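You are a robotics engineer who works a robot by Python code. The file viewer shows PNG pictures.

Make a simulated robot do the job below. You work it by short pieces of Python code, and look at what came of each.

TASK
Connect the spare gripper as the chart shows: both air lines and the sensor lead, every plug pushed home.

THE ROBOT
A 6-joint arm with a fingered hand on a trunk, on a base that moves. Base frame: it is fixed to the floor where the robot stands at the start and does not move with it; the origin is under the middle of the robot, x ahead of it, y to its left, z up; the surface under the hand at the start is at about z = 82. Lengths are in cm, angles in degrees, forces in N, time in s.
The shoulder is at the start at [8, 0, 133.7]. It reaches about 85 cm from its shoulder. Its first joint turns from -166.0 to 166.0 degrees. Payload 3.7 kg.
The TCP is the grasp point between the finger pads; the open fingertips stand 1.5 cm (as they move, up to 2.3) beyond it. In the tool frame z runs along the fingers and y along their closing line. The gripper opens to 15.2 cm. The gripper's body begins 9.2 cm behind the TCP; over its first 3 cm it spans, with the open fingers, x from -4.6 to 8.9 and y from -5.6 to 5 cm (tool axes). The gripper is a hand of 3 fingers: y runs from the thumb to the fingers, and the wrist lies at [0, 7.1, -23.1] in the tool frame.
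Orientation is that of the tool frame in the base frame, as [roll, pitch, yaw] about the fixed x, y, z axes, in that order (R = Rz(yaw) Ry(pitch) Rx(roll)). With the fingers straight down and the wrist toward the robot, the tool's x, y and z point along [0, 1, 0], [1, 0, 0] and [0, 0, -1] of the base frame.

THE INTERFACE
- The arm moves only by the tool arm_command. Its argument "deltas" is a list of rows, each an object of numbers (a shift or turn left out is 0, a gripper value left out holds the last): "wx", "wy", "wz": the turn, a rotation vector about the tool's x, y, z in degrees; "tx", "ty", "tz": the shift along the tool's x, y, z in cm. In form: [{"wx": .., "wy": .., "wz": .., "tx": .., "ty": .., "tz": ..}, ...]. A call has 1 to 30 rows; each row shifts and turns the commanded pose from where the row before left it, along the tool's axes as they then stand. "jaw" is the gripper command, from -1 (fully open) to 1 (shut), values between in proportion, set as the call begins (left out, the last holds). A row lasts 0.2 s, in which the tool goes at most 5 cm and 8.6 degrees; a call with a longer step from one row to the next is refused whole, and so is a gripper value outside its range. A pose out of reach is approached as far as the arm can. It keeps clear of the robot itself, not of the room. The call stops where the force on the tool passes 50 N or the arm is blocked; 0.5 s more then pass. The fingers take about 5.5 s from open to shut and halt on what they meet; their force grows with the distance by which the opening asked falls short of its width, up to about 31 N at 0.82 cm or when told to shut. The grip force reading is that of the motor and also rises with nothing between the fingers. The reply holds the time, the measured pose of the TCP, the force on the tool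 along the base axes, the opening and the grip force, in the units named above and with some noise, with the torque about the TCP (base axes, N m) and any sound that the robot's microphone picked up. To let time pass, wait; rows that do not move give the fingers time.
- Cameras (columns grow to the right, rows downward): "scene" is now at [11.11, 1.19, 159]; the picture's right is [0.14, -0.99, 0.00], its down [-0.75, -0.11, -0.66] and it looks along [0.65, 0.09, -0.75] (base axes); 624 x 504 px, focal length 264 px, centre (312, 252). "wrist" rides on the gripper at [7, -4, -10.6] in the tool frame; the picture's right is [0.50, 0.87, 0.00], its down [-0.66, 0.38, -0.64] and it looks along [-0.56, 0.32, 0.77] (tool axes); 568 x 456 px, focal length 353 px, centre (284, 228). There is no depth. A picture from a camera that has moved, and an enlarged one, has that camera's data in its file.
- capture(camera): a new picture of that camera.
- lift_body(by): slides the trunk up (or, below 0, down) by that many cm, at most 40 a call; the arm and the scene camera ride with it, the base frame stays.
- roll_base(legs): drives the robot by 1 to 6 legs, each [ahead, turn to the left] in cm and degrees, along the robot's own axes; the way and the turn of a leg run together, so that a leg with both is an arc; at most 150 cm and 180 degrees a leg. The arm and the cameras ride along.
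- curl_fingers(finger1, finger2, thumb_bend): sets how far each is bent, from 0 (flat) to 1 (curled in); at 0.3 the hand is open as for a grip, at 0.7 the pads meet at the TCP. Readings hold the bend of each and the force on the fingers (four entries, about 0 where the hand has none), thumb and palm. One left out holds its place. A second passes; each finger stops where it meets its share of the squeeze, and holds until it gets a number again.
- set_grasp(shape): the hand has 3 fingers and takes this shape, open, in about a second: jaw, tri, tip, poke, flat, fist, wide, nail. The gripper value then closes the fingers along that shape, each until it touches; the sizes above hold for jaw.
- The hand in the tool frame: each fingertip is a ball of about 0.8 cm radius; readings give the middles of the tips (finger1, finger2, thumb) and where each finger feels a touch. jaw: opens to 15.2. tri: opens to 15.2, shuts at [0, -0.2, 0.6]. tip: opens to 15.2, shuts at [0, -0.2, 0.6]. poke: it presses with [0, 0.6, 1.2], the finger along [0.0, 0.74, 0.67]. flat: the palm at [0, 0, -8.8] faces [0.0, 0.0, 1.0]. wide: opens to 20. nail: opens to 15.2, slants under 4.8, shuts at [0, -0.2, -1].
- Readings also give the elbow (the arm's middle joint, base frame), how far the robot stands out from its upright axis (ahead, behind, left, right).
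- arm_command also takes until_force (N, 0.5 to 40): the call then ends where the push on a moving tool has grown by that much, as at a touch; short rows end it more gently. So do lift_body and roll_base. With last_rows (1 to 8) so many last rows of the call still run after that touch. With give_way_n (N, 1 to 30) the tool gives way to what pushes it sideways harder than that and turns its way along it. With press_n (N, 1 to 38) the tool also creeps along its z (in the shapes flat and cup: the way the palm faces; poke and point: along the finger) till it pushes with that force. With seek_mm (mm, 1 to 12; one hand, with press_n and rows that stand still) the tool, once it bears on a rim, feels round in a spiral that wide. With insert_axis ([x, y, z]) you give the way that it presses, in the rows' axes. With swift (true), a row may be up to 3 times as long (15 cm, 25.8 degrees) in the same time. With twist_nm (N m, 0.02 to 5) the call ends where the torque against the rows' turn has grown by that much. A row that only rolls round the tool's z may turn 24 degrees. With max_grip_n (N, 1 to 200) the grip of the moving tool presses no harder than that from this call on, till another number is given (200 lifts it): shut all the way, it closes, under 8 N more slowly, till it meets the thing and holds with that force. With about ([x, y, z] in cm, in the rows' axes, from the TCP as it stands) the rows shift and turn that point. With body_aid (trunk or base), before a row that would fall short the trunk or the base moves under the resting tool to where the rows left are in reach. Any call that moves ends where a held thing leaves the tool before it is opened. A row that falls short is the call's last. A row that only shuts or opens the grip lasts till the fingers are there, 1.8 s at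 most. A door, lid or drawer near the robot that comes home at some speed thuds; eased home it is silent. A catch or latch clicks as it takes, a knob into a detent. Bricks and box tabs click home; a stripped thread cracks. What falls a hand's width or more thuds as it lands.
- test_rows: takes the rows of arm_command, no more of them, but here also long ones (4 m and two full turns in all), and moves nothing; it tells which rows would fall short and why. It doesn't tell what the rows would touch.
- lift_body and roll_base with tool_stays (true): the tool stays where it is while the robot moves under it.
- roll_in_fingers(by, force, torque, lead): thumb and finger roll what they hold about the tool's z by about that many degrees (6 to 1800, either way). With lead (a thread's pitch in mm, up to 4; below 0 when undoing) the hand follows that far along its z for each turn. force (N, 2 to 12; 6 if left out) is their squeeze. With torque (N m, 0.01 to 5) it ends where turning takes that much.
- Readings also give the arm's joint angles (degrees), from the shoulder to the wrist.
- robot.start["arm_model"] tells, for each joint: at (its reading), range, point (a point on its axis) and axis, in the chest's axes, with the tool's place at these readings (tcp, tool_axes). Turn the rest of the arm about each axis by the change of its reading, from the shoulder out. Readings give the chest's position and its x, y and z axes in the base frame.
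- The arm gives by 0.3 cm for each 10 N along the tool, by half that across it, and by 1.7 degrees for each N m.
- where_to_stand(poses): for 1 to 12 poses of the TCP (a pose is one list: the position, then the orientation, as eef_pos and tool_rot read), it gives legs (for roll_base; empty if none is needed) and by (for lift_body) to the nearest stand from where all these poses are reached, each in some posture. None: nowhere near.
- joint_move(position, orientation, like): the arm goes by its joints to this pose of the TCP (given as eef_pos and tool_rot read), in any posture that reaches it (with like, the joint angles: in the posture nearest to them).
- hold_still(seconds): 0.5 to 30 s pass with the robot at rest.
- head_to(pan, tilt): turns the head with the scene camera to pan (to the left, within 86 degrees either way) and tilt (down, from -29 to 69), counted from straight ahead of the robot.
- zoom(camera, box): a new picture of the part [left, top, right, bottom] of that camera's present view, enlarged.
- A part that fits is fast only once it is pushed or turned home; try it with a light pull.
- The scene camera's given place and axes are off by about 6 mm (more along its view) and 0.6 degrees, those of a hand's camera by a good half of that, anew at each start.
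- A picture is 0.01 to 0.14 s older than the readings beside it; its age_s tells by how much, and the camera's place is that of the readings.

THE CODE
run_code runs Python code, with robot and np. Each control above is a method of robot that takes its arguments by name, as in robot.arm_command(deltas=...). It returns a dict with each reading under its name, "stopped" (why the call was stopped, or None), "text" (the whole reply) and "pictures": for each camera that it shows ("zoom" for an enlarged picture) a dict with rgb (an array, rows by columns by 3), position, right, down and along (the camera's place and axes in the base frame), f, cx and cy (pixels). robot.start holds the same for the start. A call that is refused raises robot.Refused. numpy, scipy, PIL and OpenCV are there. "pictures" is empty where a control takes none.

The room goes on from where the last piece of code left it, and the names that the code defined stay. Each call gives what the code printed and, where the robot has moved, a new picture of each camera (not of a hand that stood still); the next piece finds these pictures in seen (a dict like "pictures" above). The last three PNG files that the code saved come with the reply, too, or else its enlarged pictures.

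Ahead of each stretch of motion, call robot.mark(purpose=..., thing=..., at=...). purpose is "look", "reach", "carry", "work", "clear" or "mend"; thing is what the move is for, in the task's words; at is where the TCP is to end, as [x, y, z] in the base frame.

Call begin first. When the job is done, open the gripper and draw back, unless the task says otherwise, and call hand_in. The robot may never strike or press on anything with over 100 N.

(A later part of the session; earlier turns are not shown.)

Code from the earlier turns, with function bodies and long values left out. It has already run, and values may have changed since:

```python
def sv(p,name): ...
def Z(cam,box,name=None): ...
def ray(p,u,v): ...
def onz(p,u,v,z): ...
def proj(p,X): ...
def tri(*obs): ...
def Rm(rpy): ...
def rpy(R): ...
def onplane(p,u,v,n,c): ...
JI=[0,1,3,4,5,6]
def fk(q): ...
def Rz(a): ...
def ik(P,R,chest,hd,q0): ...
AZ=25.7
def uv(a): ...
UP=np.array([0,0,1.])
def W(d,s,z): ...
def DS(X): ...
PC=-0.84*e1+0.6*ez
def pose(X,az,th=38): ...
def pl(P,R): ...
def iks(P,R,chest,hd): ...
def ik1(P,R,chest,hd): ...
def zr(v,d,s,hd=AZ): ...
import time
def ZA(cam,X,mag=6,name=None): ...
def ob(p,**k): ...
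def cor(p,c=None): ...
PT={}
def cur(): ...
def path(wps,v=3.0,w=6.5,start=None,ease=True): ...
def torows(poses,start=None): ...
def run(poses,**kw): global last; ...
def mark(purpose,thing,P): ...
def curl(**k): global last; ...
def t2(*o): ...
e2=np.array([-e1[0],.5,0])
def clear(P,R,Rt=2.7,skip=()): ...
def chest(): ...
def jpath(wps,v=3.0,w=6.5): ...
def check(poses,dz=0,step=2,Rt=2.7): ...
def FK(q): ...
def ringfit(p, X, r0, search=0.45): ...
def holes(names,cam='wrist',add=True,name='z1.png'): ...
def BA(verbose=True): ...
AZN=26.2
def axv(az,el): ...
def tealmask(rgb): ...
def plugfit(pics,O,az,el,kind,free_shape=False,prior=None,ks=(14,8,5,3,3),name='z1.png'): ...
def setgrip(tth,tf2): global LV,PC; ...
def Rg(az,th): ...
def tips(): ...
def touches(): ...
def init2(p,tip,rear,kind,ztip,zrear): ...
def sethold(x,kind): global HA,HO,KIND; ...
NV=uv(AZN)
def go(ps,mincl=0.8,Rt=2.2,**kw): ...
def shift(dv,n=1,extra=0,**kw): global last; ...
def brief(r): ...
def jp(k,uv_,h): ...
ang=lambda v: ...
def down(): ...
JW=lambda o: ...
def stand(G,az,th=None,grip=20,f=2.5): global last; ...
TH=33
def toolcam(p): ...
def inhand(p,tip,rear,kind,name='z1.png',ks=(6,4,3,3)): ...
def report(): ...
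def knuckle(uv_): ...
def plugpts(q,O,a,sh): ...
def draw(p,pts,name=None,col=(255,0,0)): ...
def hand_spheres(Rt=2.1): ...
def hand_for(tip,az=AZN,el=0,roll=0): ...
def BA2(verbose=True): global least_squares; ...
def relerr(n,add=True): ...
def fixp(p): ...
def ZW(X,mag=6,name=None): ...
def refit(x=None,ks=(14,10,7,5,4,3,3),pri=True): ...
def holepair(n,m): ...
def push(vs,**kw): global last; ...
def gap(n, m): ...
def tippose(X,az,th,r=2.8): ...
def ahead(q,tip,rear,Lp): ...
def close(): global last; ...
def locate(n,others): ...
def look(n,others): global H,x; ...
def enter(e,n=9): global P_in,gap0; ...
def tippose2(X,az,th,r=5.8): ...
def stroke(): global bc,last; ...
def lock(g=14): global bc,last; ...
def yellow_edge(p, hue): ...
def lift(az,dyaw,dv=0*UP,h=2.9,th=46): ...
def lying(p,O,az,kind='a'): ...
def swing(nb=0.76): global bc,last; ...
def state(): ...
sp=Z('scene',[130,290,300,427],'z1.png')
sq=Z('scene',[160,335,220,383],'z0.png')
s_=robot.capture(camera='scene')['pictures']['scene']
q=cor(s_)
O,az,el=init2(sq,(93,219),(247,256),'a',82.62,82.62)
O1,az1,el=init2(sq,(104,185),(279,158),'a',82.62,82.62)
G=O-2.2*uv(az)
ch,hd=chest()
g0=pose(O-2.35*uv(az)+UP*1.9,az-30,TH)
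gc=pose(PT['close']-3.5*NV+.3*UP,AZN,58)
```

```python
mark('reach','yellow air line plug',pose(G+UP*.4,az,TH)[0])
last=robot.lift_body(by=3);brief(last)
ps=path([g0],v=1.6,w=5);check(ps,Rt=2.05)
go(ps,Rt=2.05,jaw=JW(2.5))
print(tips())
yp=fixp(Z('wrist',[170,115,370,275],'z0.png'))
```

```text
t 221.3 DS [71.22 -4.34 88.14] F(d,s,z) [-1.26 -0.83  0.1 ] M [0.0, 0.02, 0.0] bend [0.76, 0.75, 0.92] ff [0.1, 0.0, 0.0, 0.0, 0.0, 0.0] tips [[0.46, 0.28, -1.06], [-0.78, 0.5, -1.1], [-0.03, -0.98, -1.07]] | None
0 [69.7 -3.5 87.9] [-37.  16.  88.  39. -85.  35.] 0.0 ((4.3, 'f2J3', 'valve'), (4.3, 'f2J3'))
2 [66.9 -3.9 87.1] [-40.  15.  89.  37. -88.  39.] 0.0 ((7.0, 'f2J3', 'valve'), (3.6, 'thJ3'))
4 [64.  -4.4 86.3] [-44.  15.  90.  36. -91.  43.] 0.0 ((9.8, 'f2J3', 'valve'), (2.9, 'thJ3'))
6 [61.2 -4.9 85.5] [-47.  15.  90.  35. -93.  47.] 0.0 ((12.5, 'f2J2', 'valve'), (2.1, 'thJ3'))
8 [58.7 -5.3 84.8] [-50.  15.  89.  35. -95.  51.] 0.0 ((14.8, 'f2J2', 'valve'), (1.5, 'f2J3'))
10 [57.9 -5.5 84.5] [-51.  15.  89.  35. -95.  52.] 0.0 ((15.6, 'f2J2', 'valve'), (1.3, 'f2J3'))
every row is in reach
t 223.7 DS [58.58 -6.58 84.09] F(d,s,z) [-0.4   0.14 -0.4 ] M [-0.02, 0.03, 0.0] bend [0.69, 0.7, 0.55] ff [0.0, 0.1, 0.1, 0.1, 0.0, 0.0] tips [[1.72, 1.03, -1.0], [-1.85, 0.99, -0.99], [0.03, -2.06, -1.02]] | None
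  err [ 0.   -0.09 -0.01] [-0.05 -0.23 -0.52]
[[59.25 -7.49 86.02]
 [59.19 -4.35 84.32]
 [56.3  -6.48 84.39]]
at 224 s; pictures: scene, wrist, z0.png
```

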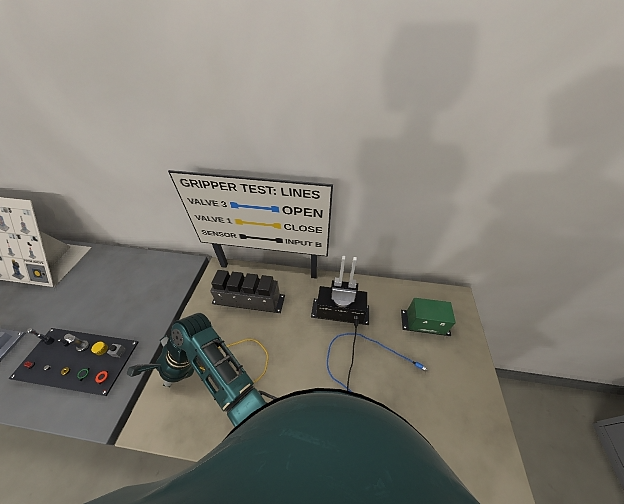

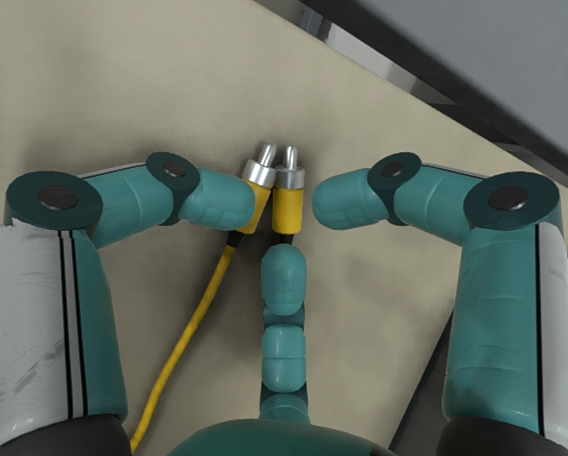

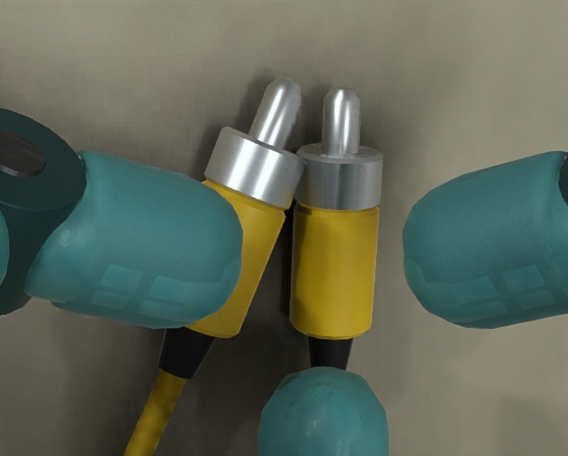

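```python
O,az,el=init2(yp,(287,82),(173,374),'a',82.62,82.62);print(DS(O),az-AZ)
O1,az1,el=init2(yp,(342,91),(329,384),'a',82.62,82.62);print(DS(O1),az1-AZ)
def rel(X,O,az): return np.round([(O-X)@uv(az),(X-O)@uv(az-90),X[2]],2)
g1=pose(O-2.45*uv(az)+UP*.55+0.12*uv(az+90),az-30,TH)
for nm,c,r in hand_spheres(2.08)[:11]:
    X=g1[0]+g1[1]@c;print(nm,rel(X,O,az),rel(X,O1,az1),r)
```

```text
len 4.500012325693843
[57.84 -7.91 82.62] 85.2794532521265
len 4.644652710989938
[59.11 -8.09 82.62] 108.13658076579374
f2tip [ 3.52  1.34 83.04] [ 3.53 -1.39 83.04] 0.85
f2J3 [ 5.48  2.34 82.94] [ 5.73 -1.24 82.94] 1.0
f2J2 [ 8.35  2.65 84.71] [ 8.49 -2.06 84.71] 1.15
f2mid [ 8.67  1.18 87.45] [ 8.21 -3.54 87.45] 1.25
thtip [ 1.72 -1.78 83.04] [ 0.66 -3.57 83.04] 0.85
thJ3 [ 1.84 -3.98 82.94] [-0.08 -5.64 82.94] 1.0
thJ2 [ 3.   -6.62 84.71] [-0.04 -8.52 84.71] 1.15
thmid [ 4.43 -6.15 87.45] [ 1.46 -8.66 87.45] 1.25
f1tip [ 0.35  1.09 84.74] [ 0.52 -0.4  84.74] 0.85
f1J3 [-0.93  1.83 86.38] [-0.38  0.78 86.38] 1.0
f1J2 [-1.06  1.91 89.76] [-0.47  0.9  89.76] 1.15
at 224 s; pictures: none, as the robot has not moved
```

```python
G=O-2.2*uv(az)
ps=path([pose(O-2.45*uv(az)+UP*1.3+0.12*uv(az+90),az-30,TH),pose(O-2.45*uv(az)+UP*.66+0.12*uv(az+90),az-29,TH),pose(O-2.3*uv(az)+UP*.6+0.05*uv(az+90),az-15,TH),pose(G+UP*.6,az,TH)],v=.5,w=3.5,ease=False)
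go(ps,Rt=2.05,until_force=6,max_grip_n=20)
print(tips())
yp=fixp(Z('wrist',[205,140,367,270],'z0.png'))
```

```text
t 226.3 DS [57.74 -7.05 82.83] F(d,s,z) [0.14 0.18 0.5 ] M [-0.04, 0.0, 0.03] bend [0.69, 0.7, 0.55] ff [0.0, 0.0, 0.1, 0.0, 0.0, 0.1] tips [[1.72, 1.03, -1.0], [-1.85, 0.99, -0.99], [0.03, -2.06, -1.02]] | None
  err [-0.02 -0.09  0.03] [0.32 0.46 0.47]
[[57.86 -8.16 84.77]
 [59.41 -5.45 83.04]
 [55.84 -5.79 83.14]]
at 226 s; pictures: scene, wrist, z0.png
```

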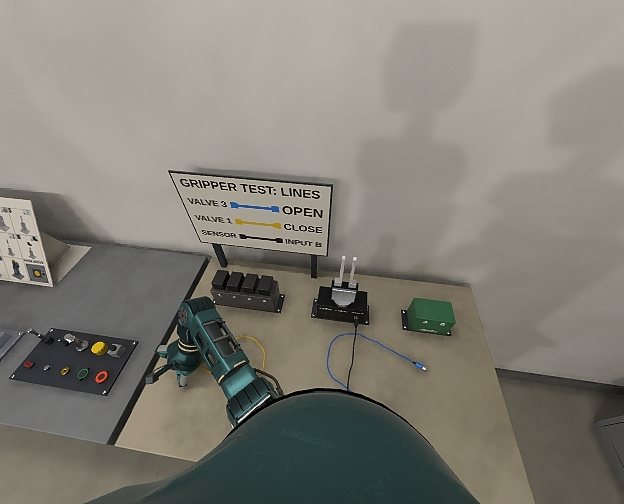

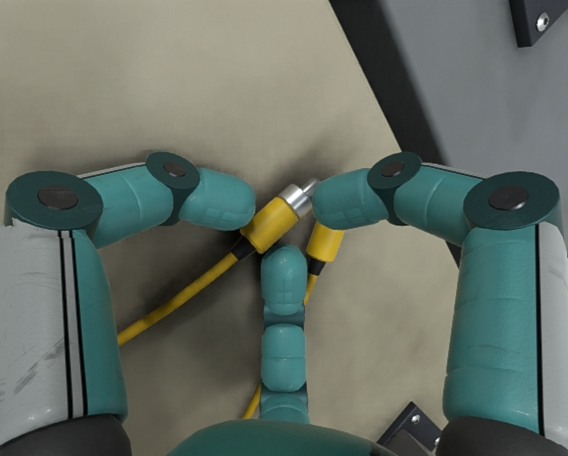

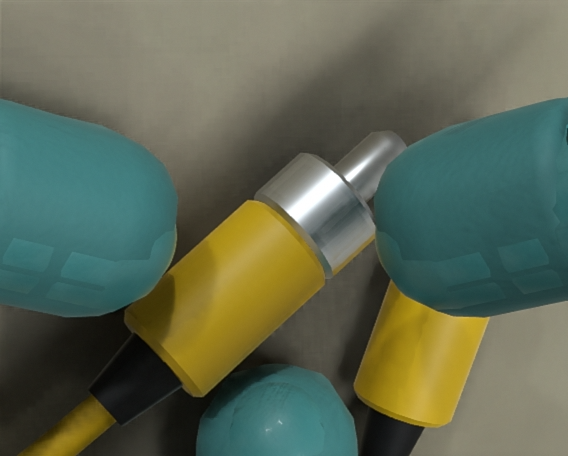

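```python
w=fixp(robot.capture(camera='wrist')['pictures']['wrist']);q=cor(w)
for u,z_ in (((328,235),82.62),((314,274),82.62),((306,300),82.55),((257,393),82.3),((245,417),82.3)): print(u,rel(onz(q,*u,z_),O,az))
P,R=cur()
for nm,c,r in hand_spheres(2.08)[:3]: print(nm,rel(P+R@c,O,az))
x=lying(yp,O,az)
Z('wrist',[220,220,400,420],'z0.png');
```

```text
(328, 235) [-0.18  2.47 82.62]
(314, 274) [ 1.34  3.55 82.62]
(306, 300) [ 2.34  4.43 82.55]
(257, 393) [ 6.95  6.84 82.3 ]
(245, 417) [ 8.18  7.45 82.3 ]
f2tip [ 2.29  1.79 83.11]
f2J3 [ 3.48  3.64 82.98]
f2J2 [ 5.8   5.37 84.73]
plug [57.89 -8.02 82.65] az-AZ 85.4 el -0.1 n 111 rms 1.48 
face ahead 2.22 plug left of pinch -0.07 yaw rel. hand -0.4
at 227 s; pictures: z1.png, z0.png
```

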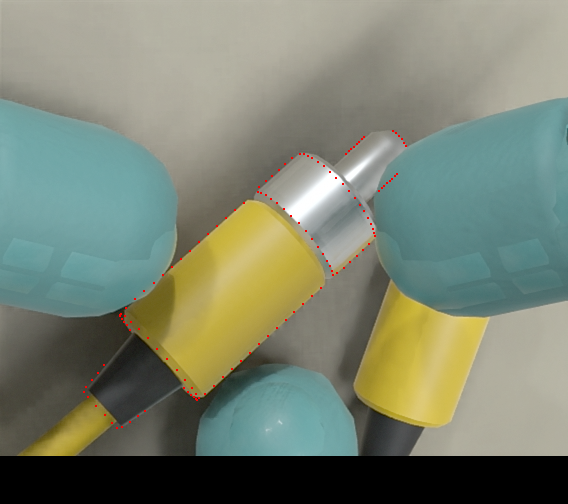

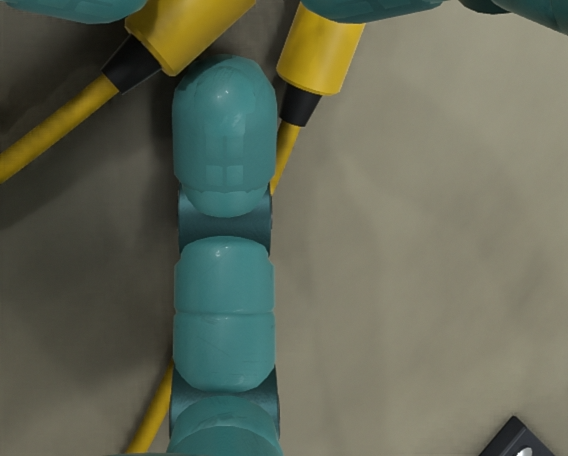

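```python
def pick(az,zt=83.98):
    global last
    last=robot.arm_command(deltas=[{}]*3,press_n=2.5,insert_axis=down());brief(last)
    close()
    if min(last['finger forces'][1],last['finger forces'][4])<1: return False
    P,R=cur();X=P+R@np.array([-0.61,-0.35,-0.97])
    shift(UP*(zt-X[2]),2)
    if min(last['finger forces'][1],last['finger forces'][4])<1: return False
    last=robot.arm_command(deltas=[{}]*2,jaw=1.0,max_grip_n=20);brief(last);print(tips())
    Z('wrist',[205,150,355,270],'z0.png')
    return min(last['finger forces'][1],last['finger forces'][4])>6 and max(last['finger forces'])<25
if pick(az):
    curl(finger1=0.76)
    bc=fixp(Z('wrist',[205,150,355,270],'z2.png'))
```

```text
t 227.3 DS [57.84 -7.01 82.71] F(d,s,z) [ 0.21 -0.01  1.17] M [-0.04, -0.06, -0.04] bend [0.69, 0.7, 0.55] ff [0.0, 2.1, 0.0, 0.0, 0.6, 0.0] tips [[1.72, 1.03, -1.0], [-1.85, 0.99, -0.99], [0.03, -2.06, -1.02]] | None
  extra {'touch': [None, [-4.15, 1.91, -0.77], [-0.34, -4.58, -0.79]]}
t 229.2 DS [57.76 -6.83 82.61] F(d,s,z) [0.22 0.36 2.97] M [-0.02, -0.12, 0.01] bend [0.77, 0.73, 0.58] ff [0.7, 7.7, 0.0, 0.0, 4.6, 0.0] tips [[0.64, 0.46, -1.48], [-1.19, 0.72, -1.04], [0.03, -1.48, -1.09]] | None
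  extra {'touch': [[0.08, 0.0, -0.84], [-1.04, -0.03, -0.4], [-0.49, -1.0, -0.64]]}
1.34 7.2 [[57.83 -6.66 84.28]
 [58.89 -5.61 83.11]
 [56.38 -5.73 83.13]] [array([57.69, -6.43, 83.35]), array([58.18, -5.81, 82.44]), array([57.06, -5.75, 82.64])]
t 230.2 DS [57.76 -6.98 83.37] F(d,s,z) [-0.48  0.54  0.7 ] M [-0.01, 0.01, 0.0] bend [0.74, 0.72, 0.59] ff [0.0, 1.3, 0.0, 0.0, 1.1, 0.0] tips [[0.97, 0.61, -1.16], [-1.32, 0.85, -1.08], [-0.05, -1.52, -1.04]] | None
  extra {'touch': [None, [-1.11, 0.15, -0.48], [-0.51, -0.97, -0.77]]}
t 231.3 DS [57.78 -6.99 83.36] F(d,s,z) [-0.08  0.06 -0.2 ] M [-0.01, -0.03, -0.03] bend [0.82, 0.73, 0.59] ff [5.2, 17.1, 0.0, 0.0, 17.7, 0.1] tips [[-0.06, -0.12, -2.12], [-1.19, 0.75, -0.91], [0.12, -1.35, -1.09]] | None
  extra {'touch': [[-0.74, -0.48, -1.51], [-0.99, 0.16, -0.55], [-0.42, -0.88, -0.76]]}
[[57.61 -5.74 85.07]
 [58.94 -5.85 83.75]
 [56.47 -6.01 83.96]]
t 232.2 DS [57.78 -7.   83.36] F(d,s,z) [-0.02  0.01 -0.21] M [0.0, -0.02, 0.01] bend [0.84, 0.73, 0.59] ff [8.2, 17.5, 0.0, 0.1, 18.5, 0.0] tips [[-0.63, -0.35, -2.23], [-1.19, 0.75, -0.91], [0.08, -1.38, -1.11]] | None
  extra {'touch': [[-0.82, -0.53, -1.49], [-0.97, 0.09, -0.48], [-0.45, -0.84, -0.53]]}
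at 232 s; pictures: scene, wrist, z0.png, z2.png
```

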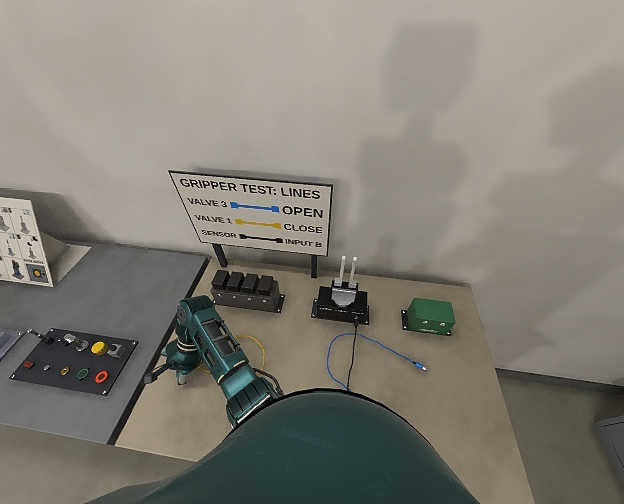

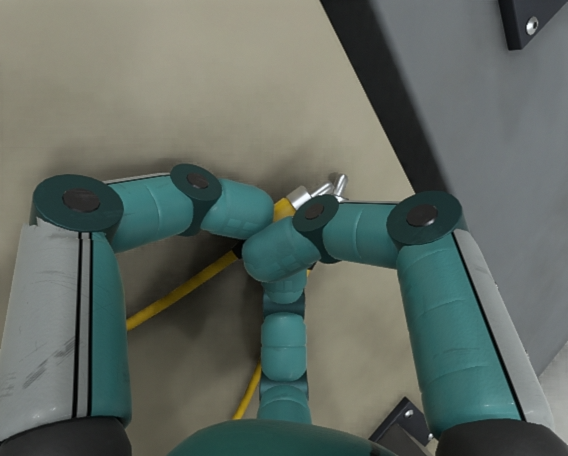

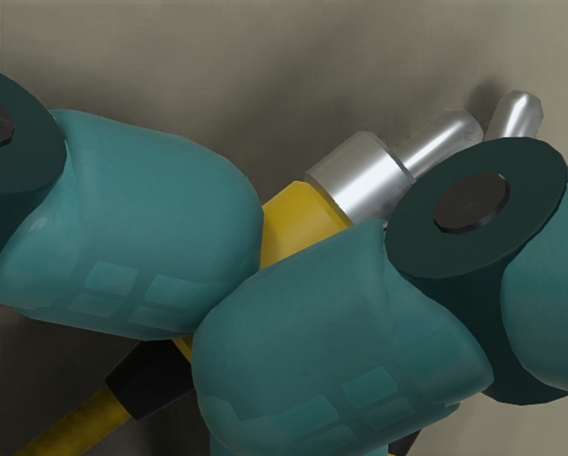

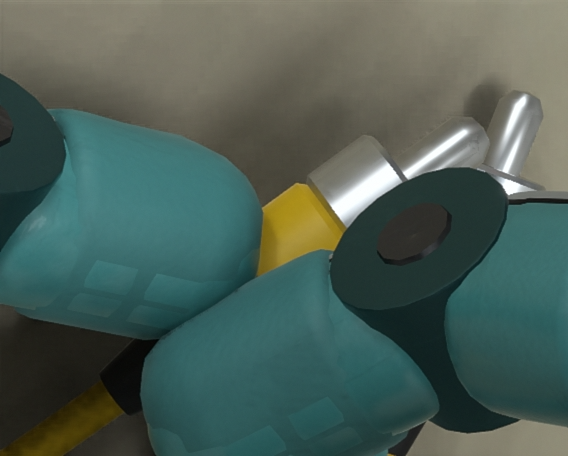

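```python
curl(finger1=0.68)
bc=fixp(Z('wrist',[205,150,355,270],'z2.png'))
```

```text
t 233.1 DS [57.78 -7.   83.35] F(d,s,z) [-0.38 -0.05 -0.17] M [0.0, -0.02, 0.02] bend [0.82, 0.73, 0.59] ff [9.4, 18.4, 0.0, 0.0, 18.3, 0.0] tips [[-0.18, -0.13, -2.02], [-1.19, 0.75, -0.91], [0.08, -1.38, -1.11]] | None
  extra {'touch': [[-0.74, -0.36, -1.43], [-0.99, 0.11, -0.43], [-0.36, -0.89, -0.55]]}
at 233 s; pictures: scene, wrist, z2.png
```

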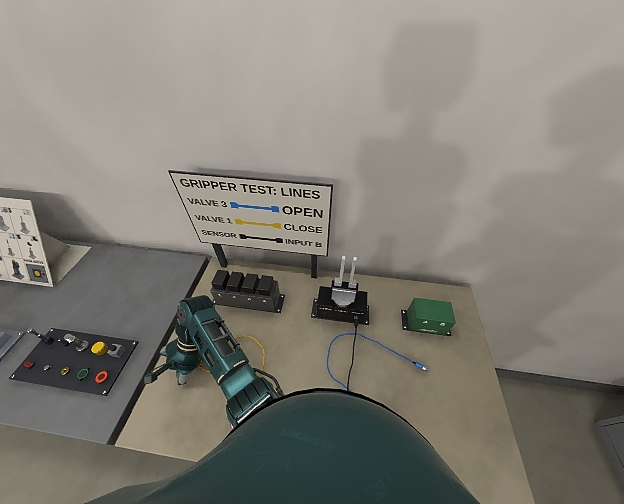

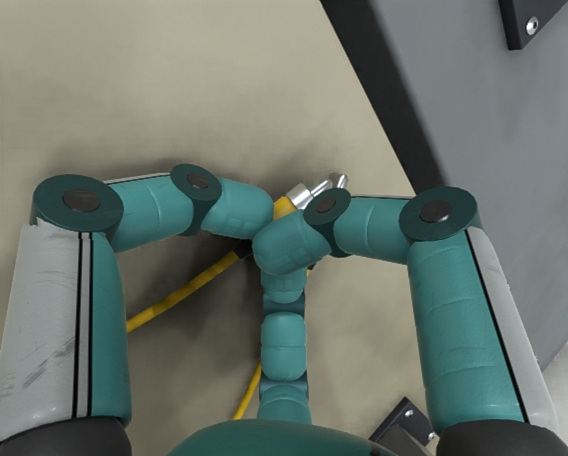

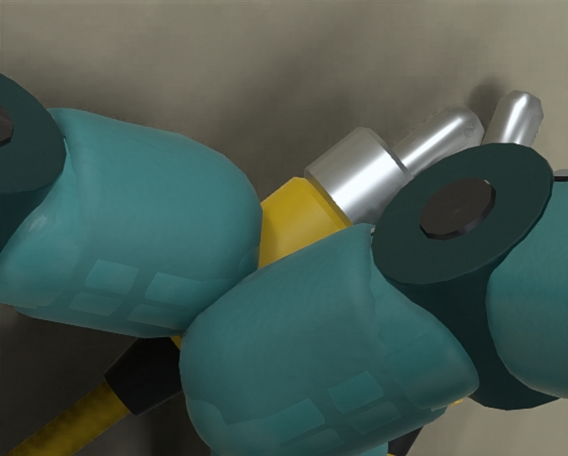

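```python
curl(finger1=0.60)
bc=fixp(Z('wrist',[205,150,355,270],'z2.png'))
```

```text
t 234.2 DS [57.78 -7.   83.35] F(d,s,z) [-0.24 -0.08 -0.1 ] M [0.0, 0.01, 0.0] bend [0.74, 0.73, 0.59] ff [4.2, 18.5, 0.0, 0.0, 18.4, 0.1] tips [[1.18, 0.71, -1.34], [-1.19, 0.75, -0.91], [0.08, -1.38, -1.11]] | None
  extra {'touch': [[0.65, 0.26, -0.55], [-0.91, 0.05, -0.47], [-0.34, -0.92, -0.59]]}
at 234 s; pictures: scene, wrist, z2.png
```

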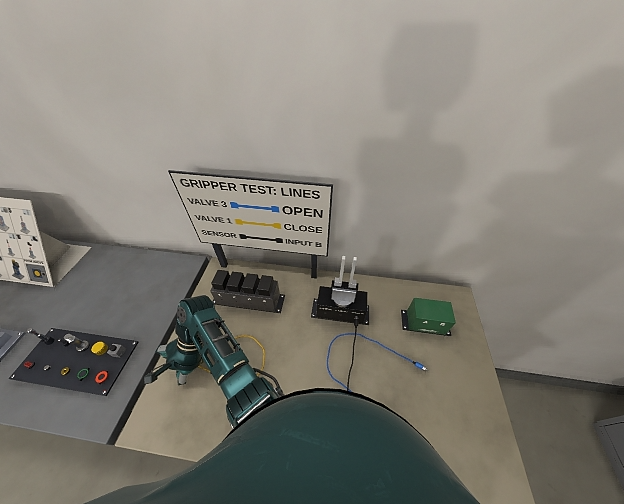

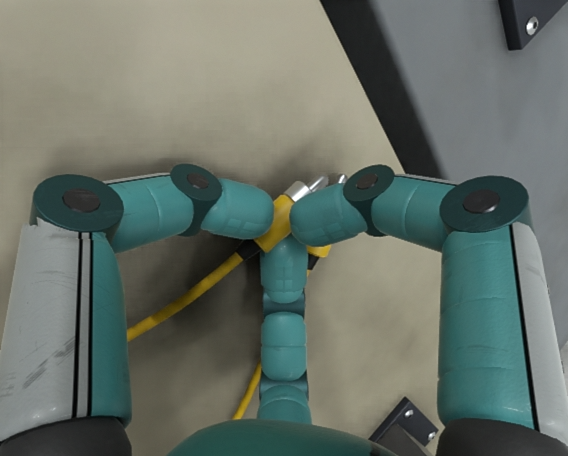

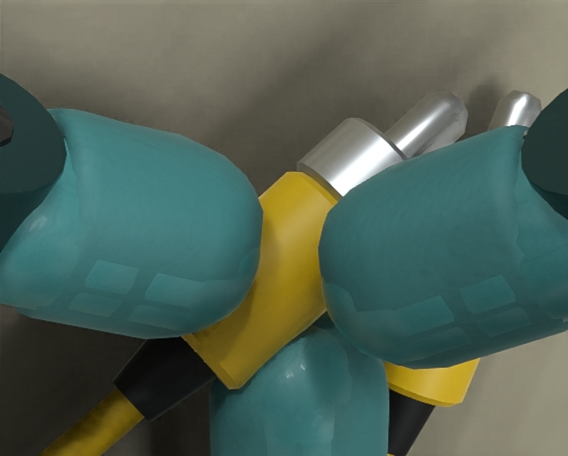

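```python
curl(finger1=0.69)
bc=fixp(Z('wrist',[205,150,355,270],'z2.png'))
```

```text
t 235.1 DS [57.78 -7.   83.35] F(d,s,z) [ 0.01 -0.34 -0.2 ] M [0.0, -0.03, 0.02] bend [0.73, 0.72, 0.59] ff [13.3, 19.1, 0.0, 0.1, 18.8, 0.0] tips [[0.97, 0.63, -0.7], [-1.17, 0.68, -0.88], [0.08, -1.38, -1.11]] | None
  extra {'touch': [[0.54, 0.3, 0.0], [-0.93, 0.16, -0.51], [-0.36, -0.92, -0.63]]}
at 235 s; pictures: scene, wrist, z2.png
```

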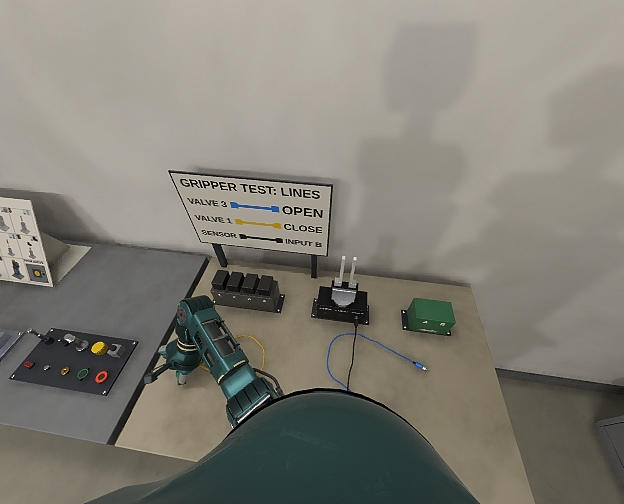

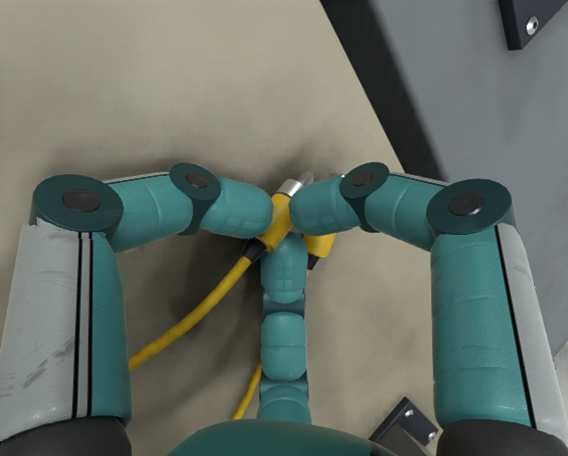

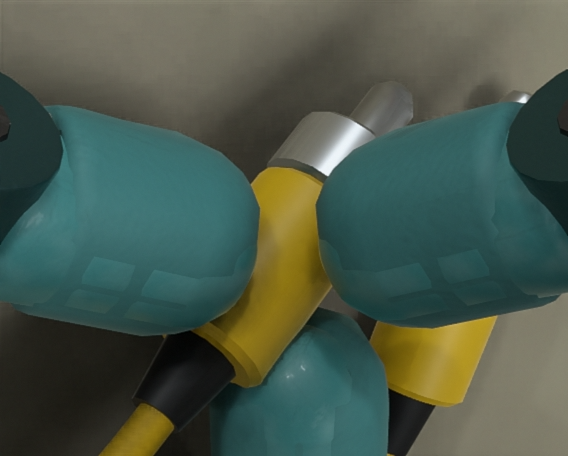

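```python
x=inhand(bc,(397,90),(156,415),'a');knuckle((365,179));state()
print('tip',DS(x[:3]+.97*axv(x[3],x[4])))
bc=fixp(Z('wrist',[205,150,355,270],'z2.png'))
```

```text
len 4.56 theta 52.1
plug [57.79 -8.06 82.96] az-AZ 86.4 el -17.5 n 58 rms 1.02 
in hand [0.62 0.28 0.91] [0.55 0.31 0.78]
theta 50.9 yaw 0.6 lat 0.02 face ahead of pinch 2.31
J3 [ 3.34 -1.44] face ahead of J3 centre 0.14 of tip centre 0.95
ball: behind 0.95 up 1.39 left -0.12 | touch: behind 0.74 up 0.53 left -0.05
ball: behind 2.25 up 0.08 left -1.24 | touch: behind 1.99 up -0.19 left -0.67
ball: behind 2.37 up 0.27 left 1.17 | touch: behind 2.10 up -0.15 left 0.55
tip [57.85 -8.99 82.67]
at 235 s; pictures: z1.png, z2.png
```

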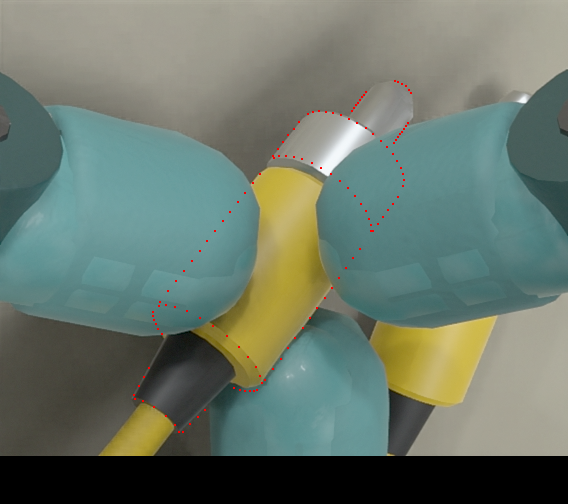

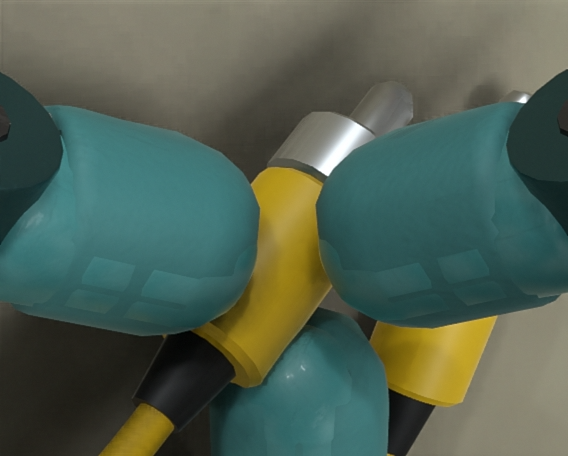

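```python
shift(UP*0.15,1)
curl(finger1=0.76)
bc=fixp(Z('wrist',[205,150,355,270],'z2.png'))
```

```text
t 235.6 DS [57.64 -6.92 83.67] F(d,s,z) [-0.13  0.49 -0.5 ] M [0.02, -0.04, -0.02] bend [0.73, 0.72, 0.59] ff [15.1, 19.1, 0.1, 0.0, 18.6, 0.1] tips [[0.97, 0.63, -0.7], [-1.17, 0.68, -0.88], [0.08, -1.38, -1.11]] | None
  extra {'touch': [[0.58, 0.24, 0.04], [-0.92, 0.16, -0.48], [-0.35, -0.89, -0.54]]}
t 236.5 DS [57.66 -6.92 83.66] F(d,s,z) [-0.15 -0.16  0.05] M [0.03, -0.04, -0.02] bend [0.73, 0.72, 0.59] ff [11.4, 11.7, 0.1, 0.0, 16.0, 0.0] tips [[0.85, 0.45, -0.56], [-1.17, 0.68, -0.88], [0.08, -1.38, -1.11]] | None
  extra {'touch': [[0.51, 0.36, 0.15], [-1.0, 0.16, -0.65], [-0.34, -0.9, -0.46]]}
at 237 s; pictures: scene, wrist, z2.png
```

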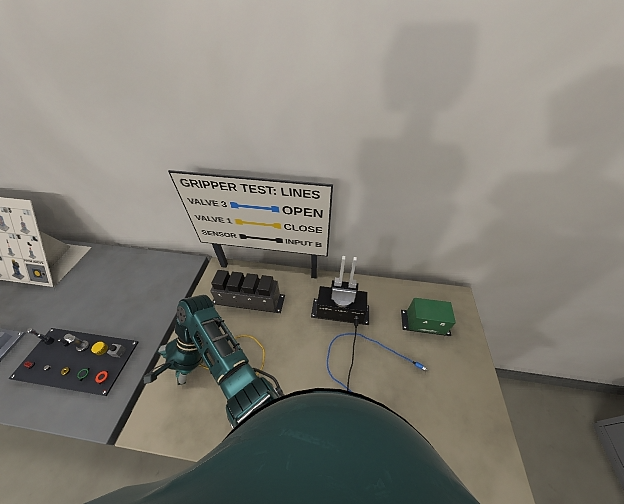

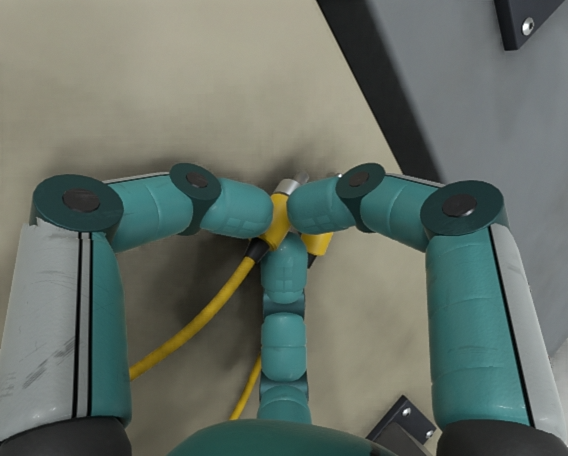

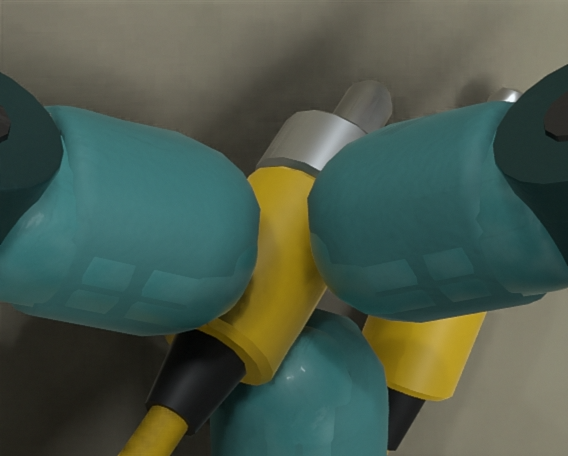

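```python
x=inhand(bc,(376,88),(166,420),'a');knuckle((360,179));state()
print('tip',DS(x[:3]+.97*axv(x[3],x[4])))
bc=fixp(Z('wrist',[205,150,355,270],'z2.png'))
```

```text
len 4.65 theta 58.6
plug [57.65 -7.93 83.06] az-AZ 87.4 el -23.9 n 55 rms 0.98 
in hand [0.48 0.19 1.05] [0.48 0.25 0.84]
theta 57.3 yaw 1.5 lat 0.0 face ahead of pinch 2.35
J3 [ 3.2  -1.33] face ahead of J3 centre 0.55 of tip centre 1.11
ball: behind 1.11 up 1.25 left -0.04 | touch: behind 0.70 up 0.58 left -0.13
ball: behind 2.30 up 0.05 left -1.25 | touch: behind 2.15 up -0.17 left -0.71
ball: behind 2.40 up 0.22 left 1.16 | touch: behind 1.94 up -0.24 left 0.53
tip [57.69 -8.81 82.67]
at 237 s; pictures: z1.png, z2.png
```

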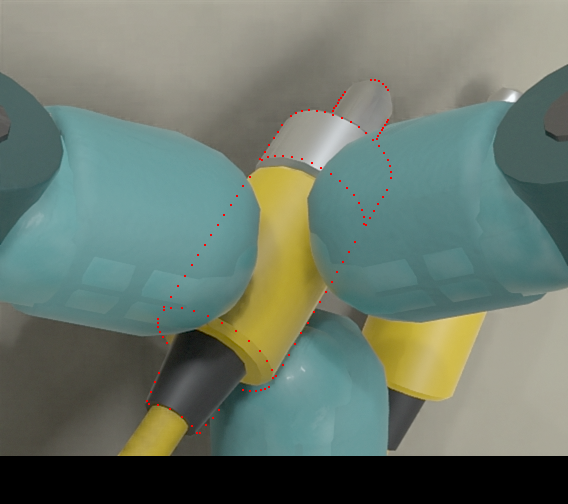

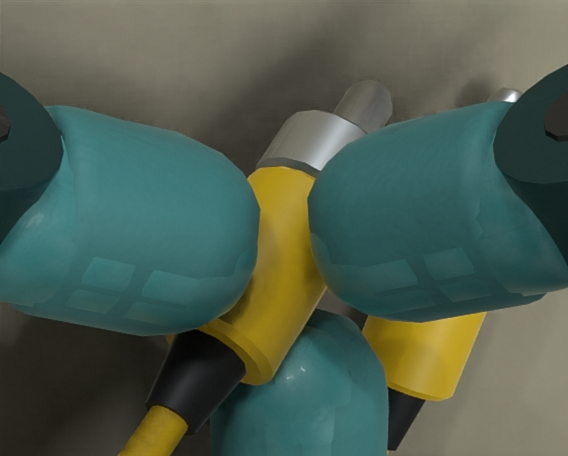

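```python
curl(finger1=0.80)
bc0=fixp(Z('wrist',[205,150,355,270],'z0.png'))
last=robot.arm_command(deltas=[{}]*2,jaw=JW(0.5));brief(last);print(last['width'],last['gripper_force'])
bc=fixp(Z('wrist',[205,150,355,270],'z2.png'))
```

```text
t 237.4 DS [57.72 -7.07 83.7 ] F(d,s,z) [ 0.18 -0.35  1.08] M [0.06, 0.03, -0.01] bend [0.73, 0.72, 0.59] ff [13.8, 10.2, 0.0, 0.0, 12.9, 0.0] tips [[0.7, 0.3, -0.42], [-1.36, 0.78, -0.86], [0.08, -1.38, -1.11]] | None
  extra {'touch': [[0.28, 0.15, 0.43], [-0.97, 0.23, -0.61], [-0.49, -0.96, -0.41]]}
t 238.3 DS [57.65 -6.95 83.59] F(d,s,z) [ 0.03 -0.31  1.48] M [-0.01, 0.02, -0.02] bend [0.73, 0.71, 0.59] ff [0.5, 0.5, 0.0, 0.0, 0.8, 0.0] tips [[0.76, 0.33, -0.47], [-1.38, 0.8, -0.84], [0.05, -1.46, -1.04]] | None
  extra {'touch': [[0.33, 0.31, 0.27], [-1.04, 0.18, -0.83], [-0.54, -0.99, -0.7]]}
0.62 0.1
at 238 s; pictures: scene, wrist, z0.png, z2.png
```

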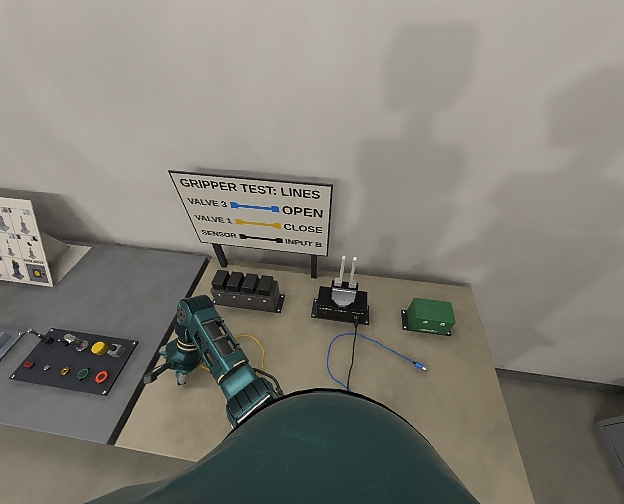

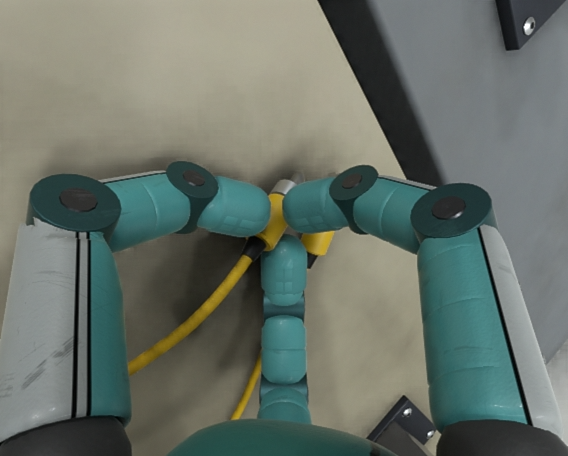

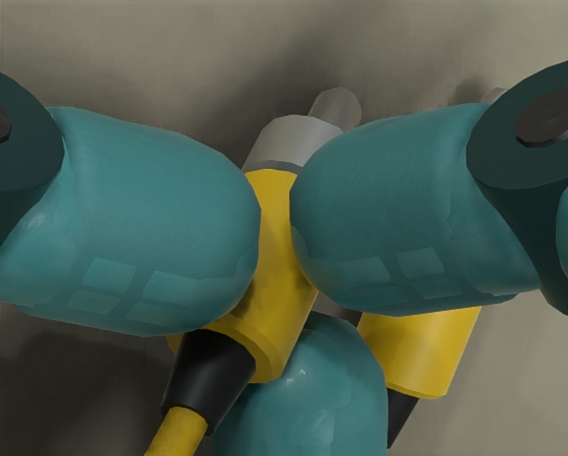

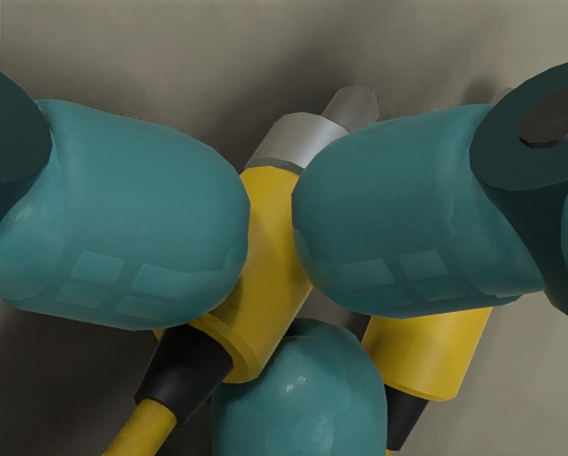

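```python
last=robot.arm_command(deltas=[{}]*2,jaw=1.0);brief(last);print(last['width'],last['gripper_force'])
bc=fixp(Z('wrist',[205,150,355,270],'z2.png'))
```

```text
t 239.2 DS [57.66 -6.98 83.61] F(d,s,z) [-0.07 -0.36  0.1 ] M [0.01, -0.01, -0.03] bend [0.77, 0.74, 0.61] ff [0.0, 0.0, 0.1, 0.1, 0.1, 0.0] tips [[0.19, 0.09, -0.99], [-0.98, 0.57, -1.06], [0.04, -1.07, -0.93]] | stopped in row 2: the held thing left the tool; the commanded pose is now the measured one
0.14 0.1
at 239 s; pictures: scene, wrist, z2.png
```

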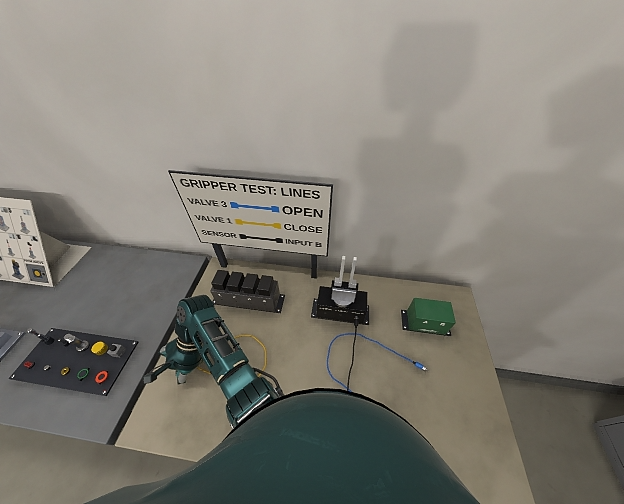

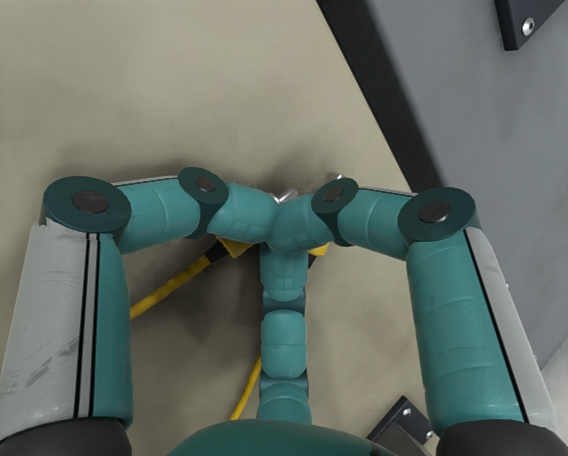

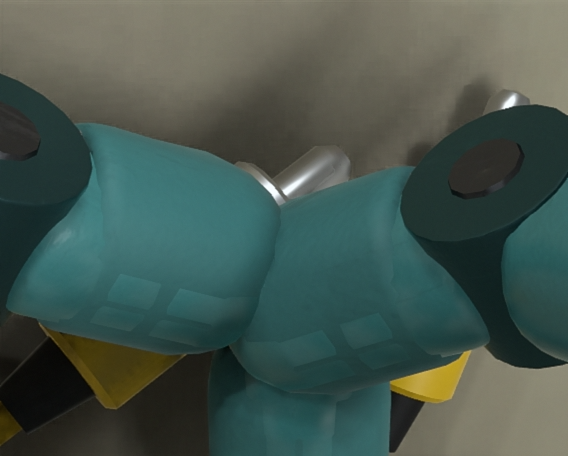

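```python
mark('mend','yellow air line plug',pose(G+UP*.4,az,TH)[0])
last=robot.arm_command(deltas=[{}],jaw=JW(2.5));brief(last)
yp=fixp(Z('wrist',[175,140,385,308],'z0.png'))
```

```text
t 240.3 DS [57.66 -6.98 83.61] F(d,s,z) [-0.16  0.    0.21] M [0.01, -0.03, -0.01] bend [0.7, 0.7, 0.55] ff [0.0, 0.1, 0.0, 0.0, 0.0, 0.0] tips [[1.82, 0.98, -0.95], [-1.84, 0.98, -0.98], [0.02, -2.09, -1.01]] | None
at 240 s; pictures: scene, wrist, z0.png
```

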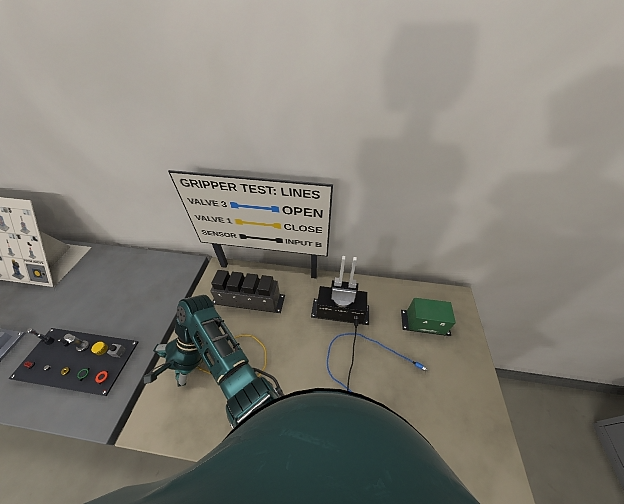

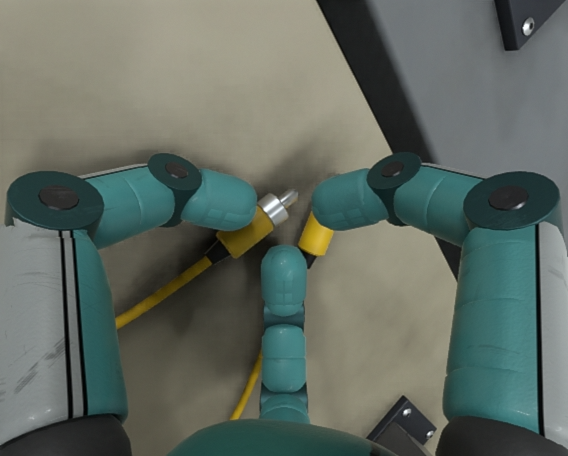

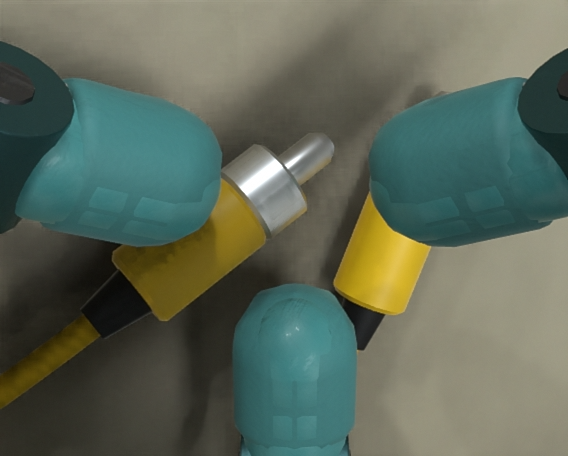

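```python
O,az,el=init2(yp,(328,142),(91,324),'a',82.62,82.62);print(DS(O),az-AZ)
w=fixp(robot.capture(camera='wrist')['pictures']['wrist']);q=cor(w)
for u,z_ in (((319,232),82.62),((305,267),82.62),((259,362),82.35),((235,417),82.3)): print(u,rel(onz(q,*u,z_),O,az))
G=O-2.3*uv(az);P,R=pose(G+UP*.5,az,TH)
for nm,c,r in hand_spheres(2.08)[:3]: print(nm,rel(P+R@c,O,az))
```

```text
len 4.506877429148423
[57.87 -7.13 82.62] 80.35370113579899
(319, 232) [-1.05  2.38 82.62]
(305, 267) [ 0.35  3.44 82.62]
(259, 362) [ 4.73  6.47 82.35]
(235, 417) [ 7.38  8.38 82.3 ]
f2tip [ 2.49  1.8  82.99]
f2J3 [ 3.7   3.65 82.89]
f2J2 [ 6.02  5.35 84.66]
at 241 s; pictures: none, as the robot has not moved
```

```python
def pick(G,az,zt=84.0,kind='a'):
    global last,x
    ps=path([pose(G+UP*1.15,az,TH),pose(G+UP*.58,az,TH)],v=.5,w=2.5,ease=False)
    last=robot.arm_command(deltas=torows(ps),max_grip_n=20,until_force=6);brief(last)
    if last['stopped']: return False
    x=lying(fixp(Z('wrist',[205,140,367,270])),G+2.3*uv(az),az,kind)
    P,R=cur();ah=(x[:3]-P-R@PC)@uv(az)
    if not 2.08<ah<2.48 or abs((x[:3]-P-R@PC)@uv(az+90))>.35: return False
    return grab(zt)
def grab(zt=84.0):
    global last
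    last=robot.arm_command(deltas=[{}]*3,press_n=2.5,insert_axis=down());brief(last)
    close()
    if min(last['finger forces'][1],last['finger forces'][4])<1: return False
    P,R=cur();X=P+R@np.array([-0.61,-0.35,-0.97])
    shift(UP*(zt-X[2]),2)
    if min(last['finger forces'][1],last['finger forces'][4])<.5: return False
    last=robot.arm_command(deltas=[{}]*2,jaw=1.0,max_grip_n=20);brief(last);print(tips())
    Z('wrist',[205,150,355,270],'z0.png')
    return min(last['finger forces'][1],last['finger forces'][4])>6 and max(last['finger forces'])<25
print(pick(G,az))
```

```text
t 242.4 DS [57.73 -6.15 82.71] F(d,s,z) [-0.45 -0.22  0.5 ] M [-0.02, -0.01, 0.0] bend [0.7, 0.7, 0.56] ff [0.0, 0.0, 0.0, 0.0, 0.6, 0.0] tips [[1.82, 0.98, -0.95], [-1.84, 0.98, -0.98], [0.02, -2.09, -1.01]] | None
  extra {'touch': [None, None, [-0.37, -4.49, -0.9]]}
plug [57.85 -7.14 82.65] az-AZ 80.1 el -0.2 n 105 rms 1.43 
face ahead 2.23 plug left of pinch 0.05 yaw rel. hand -0.3
t 243.2 DS [57.75 -6.15 82.68] F(d,s,z) [ 0.   -0.17  2.37] M [-0.11, 0.03, -0.02] bend [0.7, 0.7, 0.55] ff [0.0, 1.7, 0.0, 0.0, 3.0, 0.1] tips [[1.82, 0.98, -0.95], [-1.84, 0.98, -0.98], [-0.01, -1.99, -0.92]] | None
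  extra {'touch': [None, [-4.09, 1.93, -0.78], [-0.36, -4.51, -0.82]]}
t 245.1 DS [57.94 -6.17 82.53] F(d,s,z) [0.17 0.63 3.09] M [-0.04, -0.05, 0.03] bend [0.75, 0.72, 0.59] ff [2.4, 4.5, 0.0, 0.1, 3.5, 0.0] tips [[0.86, 0.48, -1.33], [-1.32, 0.68, -0.94], [-0.01, -1.45, -0.96]] | None
  extra {'touch': [[0.41, 0.29, -0.6], [-1.04, 0.02, -0.44], [-0.45, -0.97, -0.54]]}
1.18 1.6 [[57.92 -6.28 84.18]
 [58.97 -4.79 82.9 ]
 [56.51 -5.25 82.93]] [array([57.99, -6.25, 83.31]), array([58.3 , -5.1 , 82.42]), array([57.16, -5.25, 82.5 ])]
t 246.0 DS [57.77 -6.16 83.39] F(d,s,z) [ 0.41  0.75 -0.6 ] M [-0.03, -0.02, 0.0] bend [0.74, 0.72, 0.58] ff [0.1, 2.6, 0.0, 0.1, 2.6, 0.0] tips [[1.07, 0.61, -1.15], [-1.32, 0.68, -0.94], [-0.01, -1.45, -0.96]] | None
  extra {'touch': [None, [-1.1, 0.08, -0.48], [-0.51, -0.97, -0.46]]}
t 246.9 DS [57.86 -6.24 83.5 ] F(d,s,z) [-0.15  0.07 -0.02] M [-0.01, -0.03, -0.01] bend [0.77, 0.72, 0.59] ff [2.4, 11.5, 0.0, 0.1, 11.2, 0.0] tips [[0.56, 0.33, -1.48], [-1.4, 0.7, -0.89], [-0.01, -1.45, -0.96]] | None
  extra {'touch': [[-0.11, -0.05, -0.81], [-1.02, -0.03, -0.34], [-0.5, -0.99, -0.39]]}
[[57.8  -5.99 85.1 ]
 [58.94 -4.83 83.8 ]
 [56.43 -5.33 83.9 ]]
True
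at 247 s; pictures: scene, wrist, z1.png, z0.png
```

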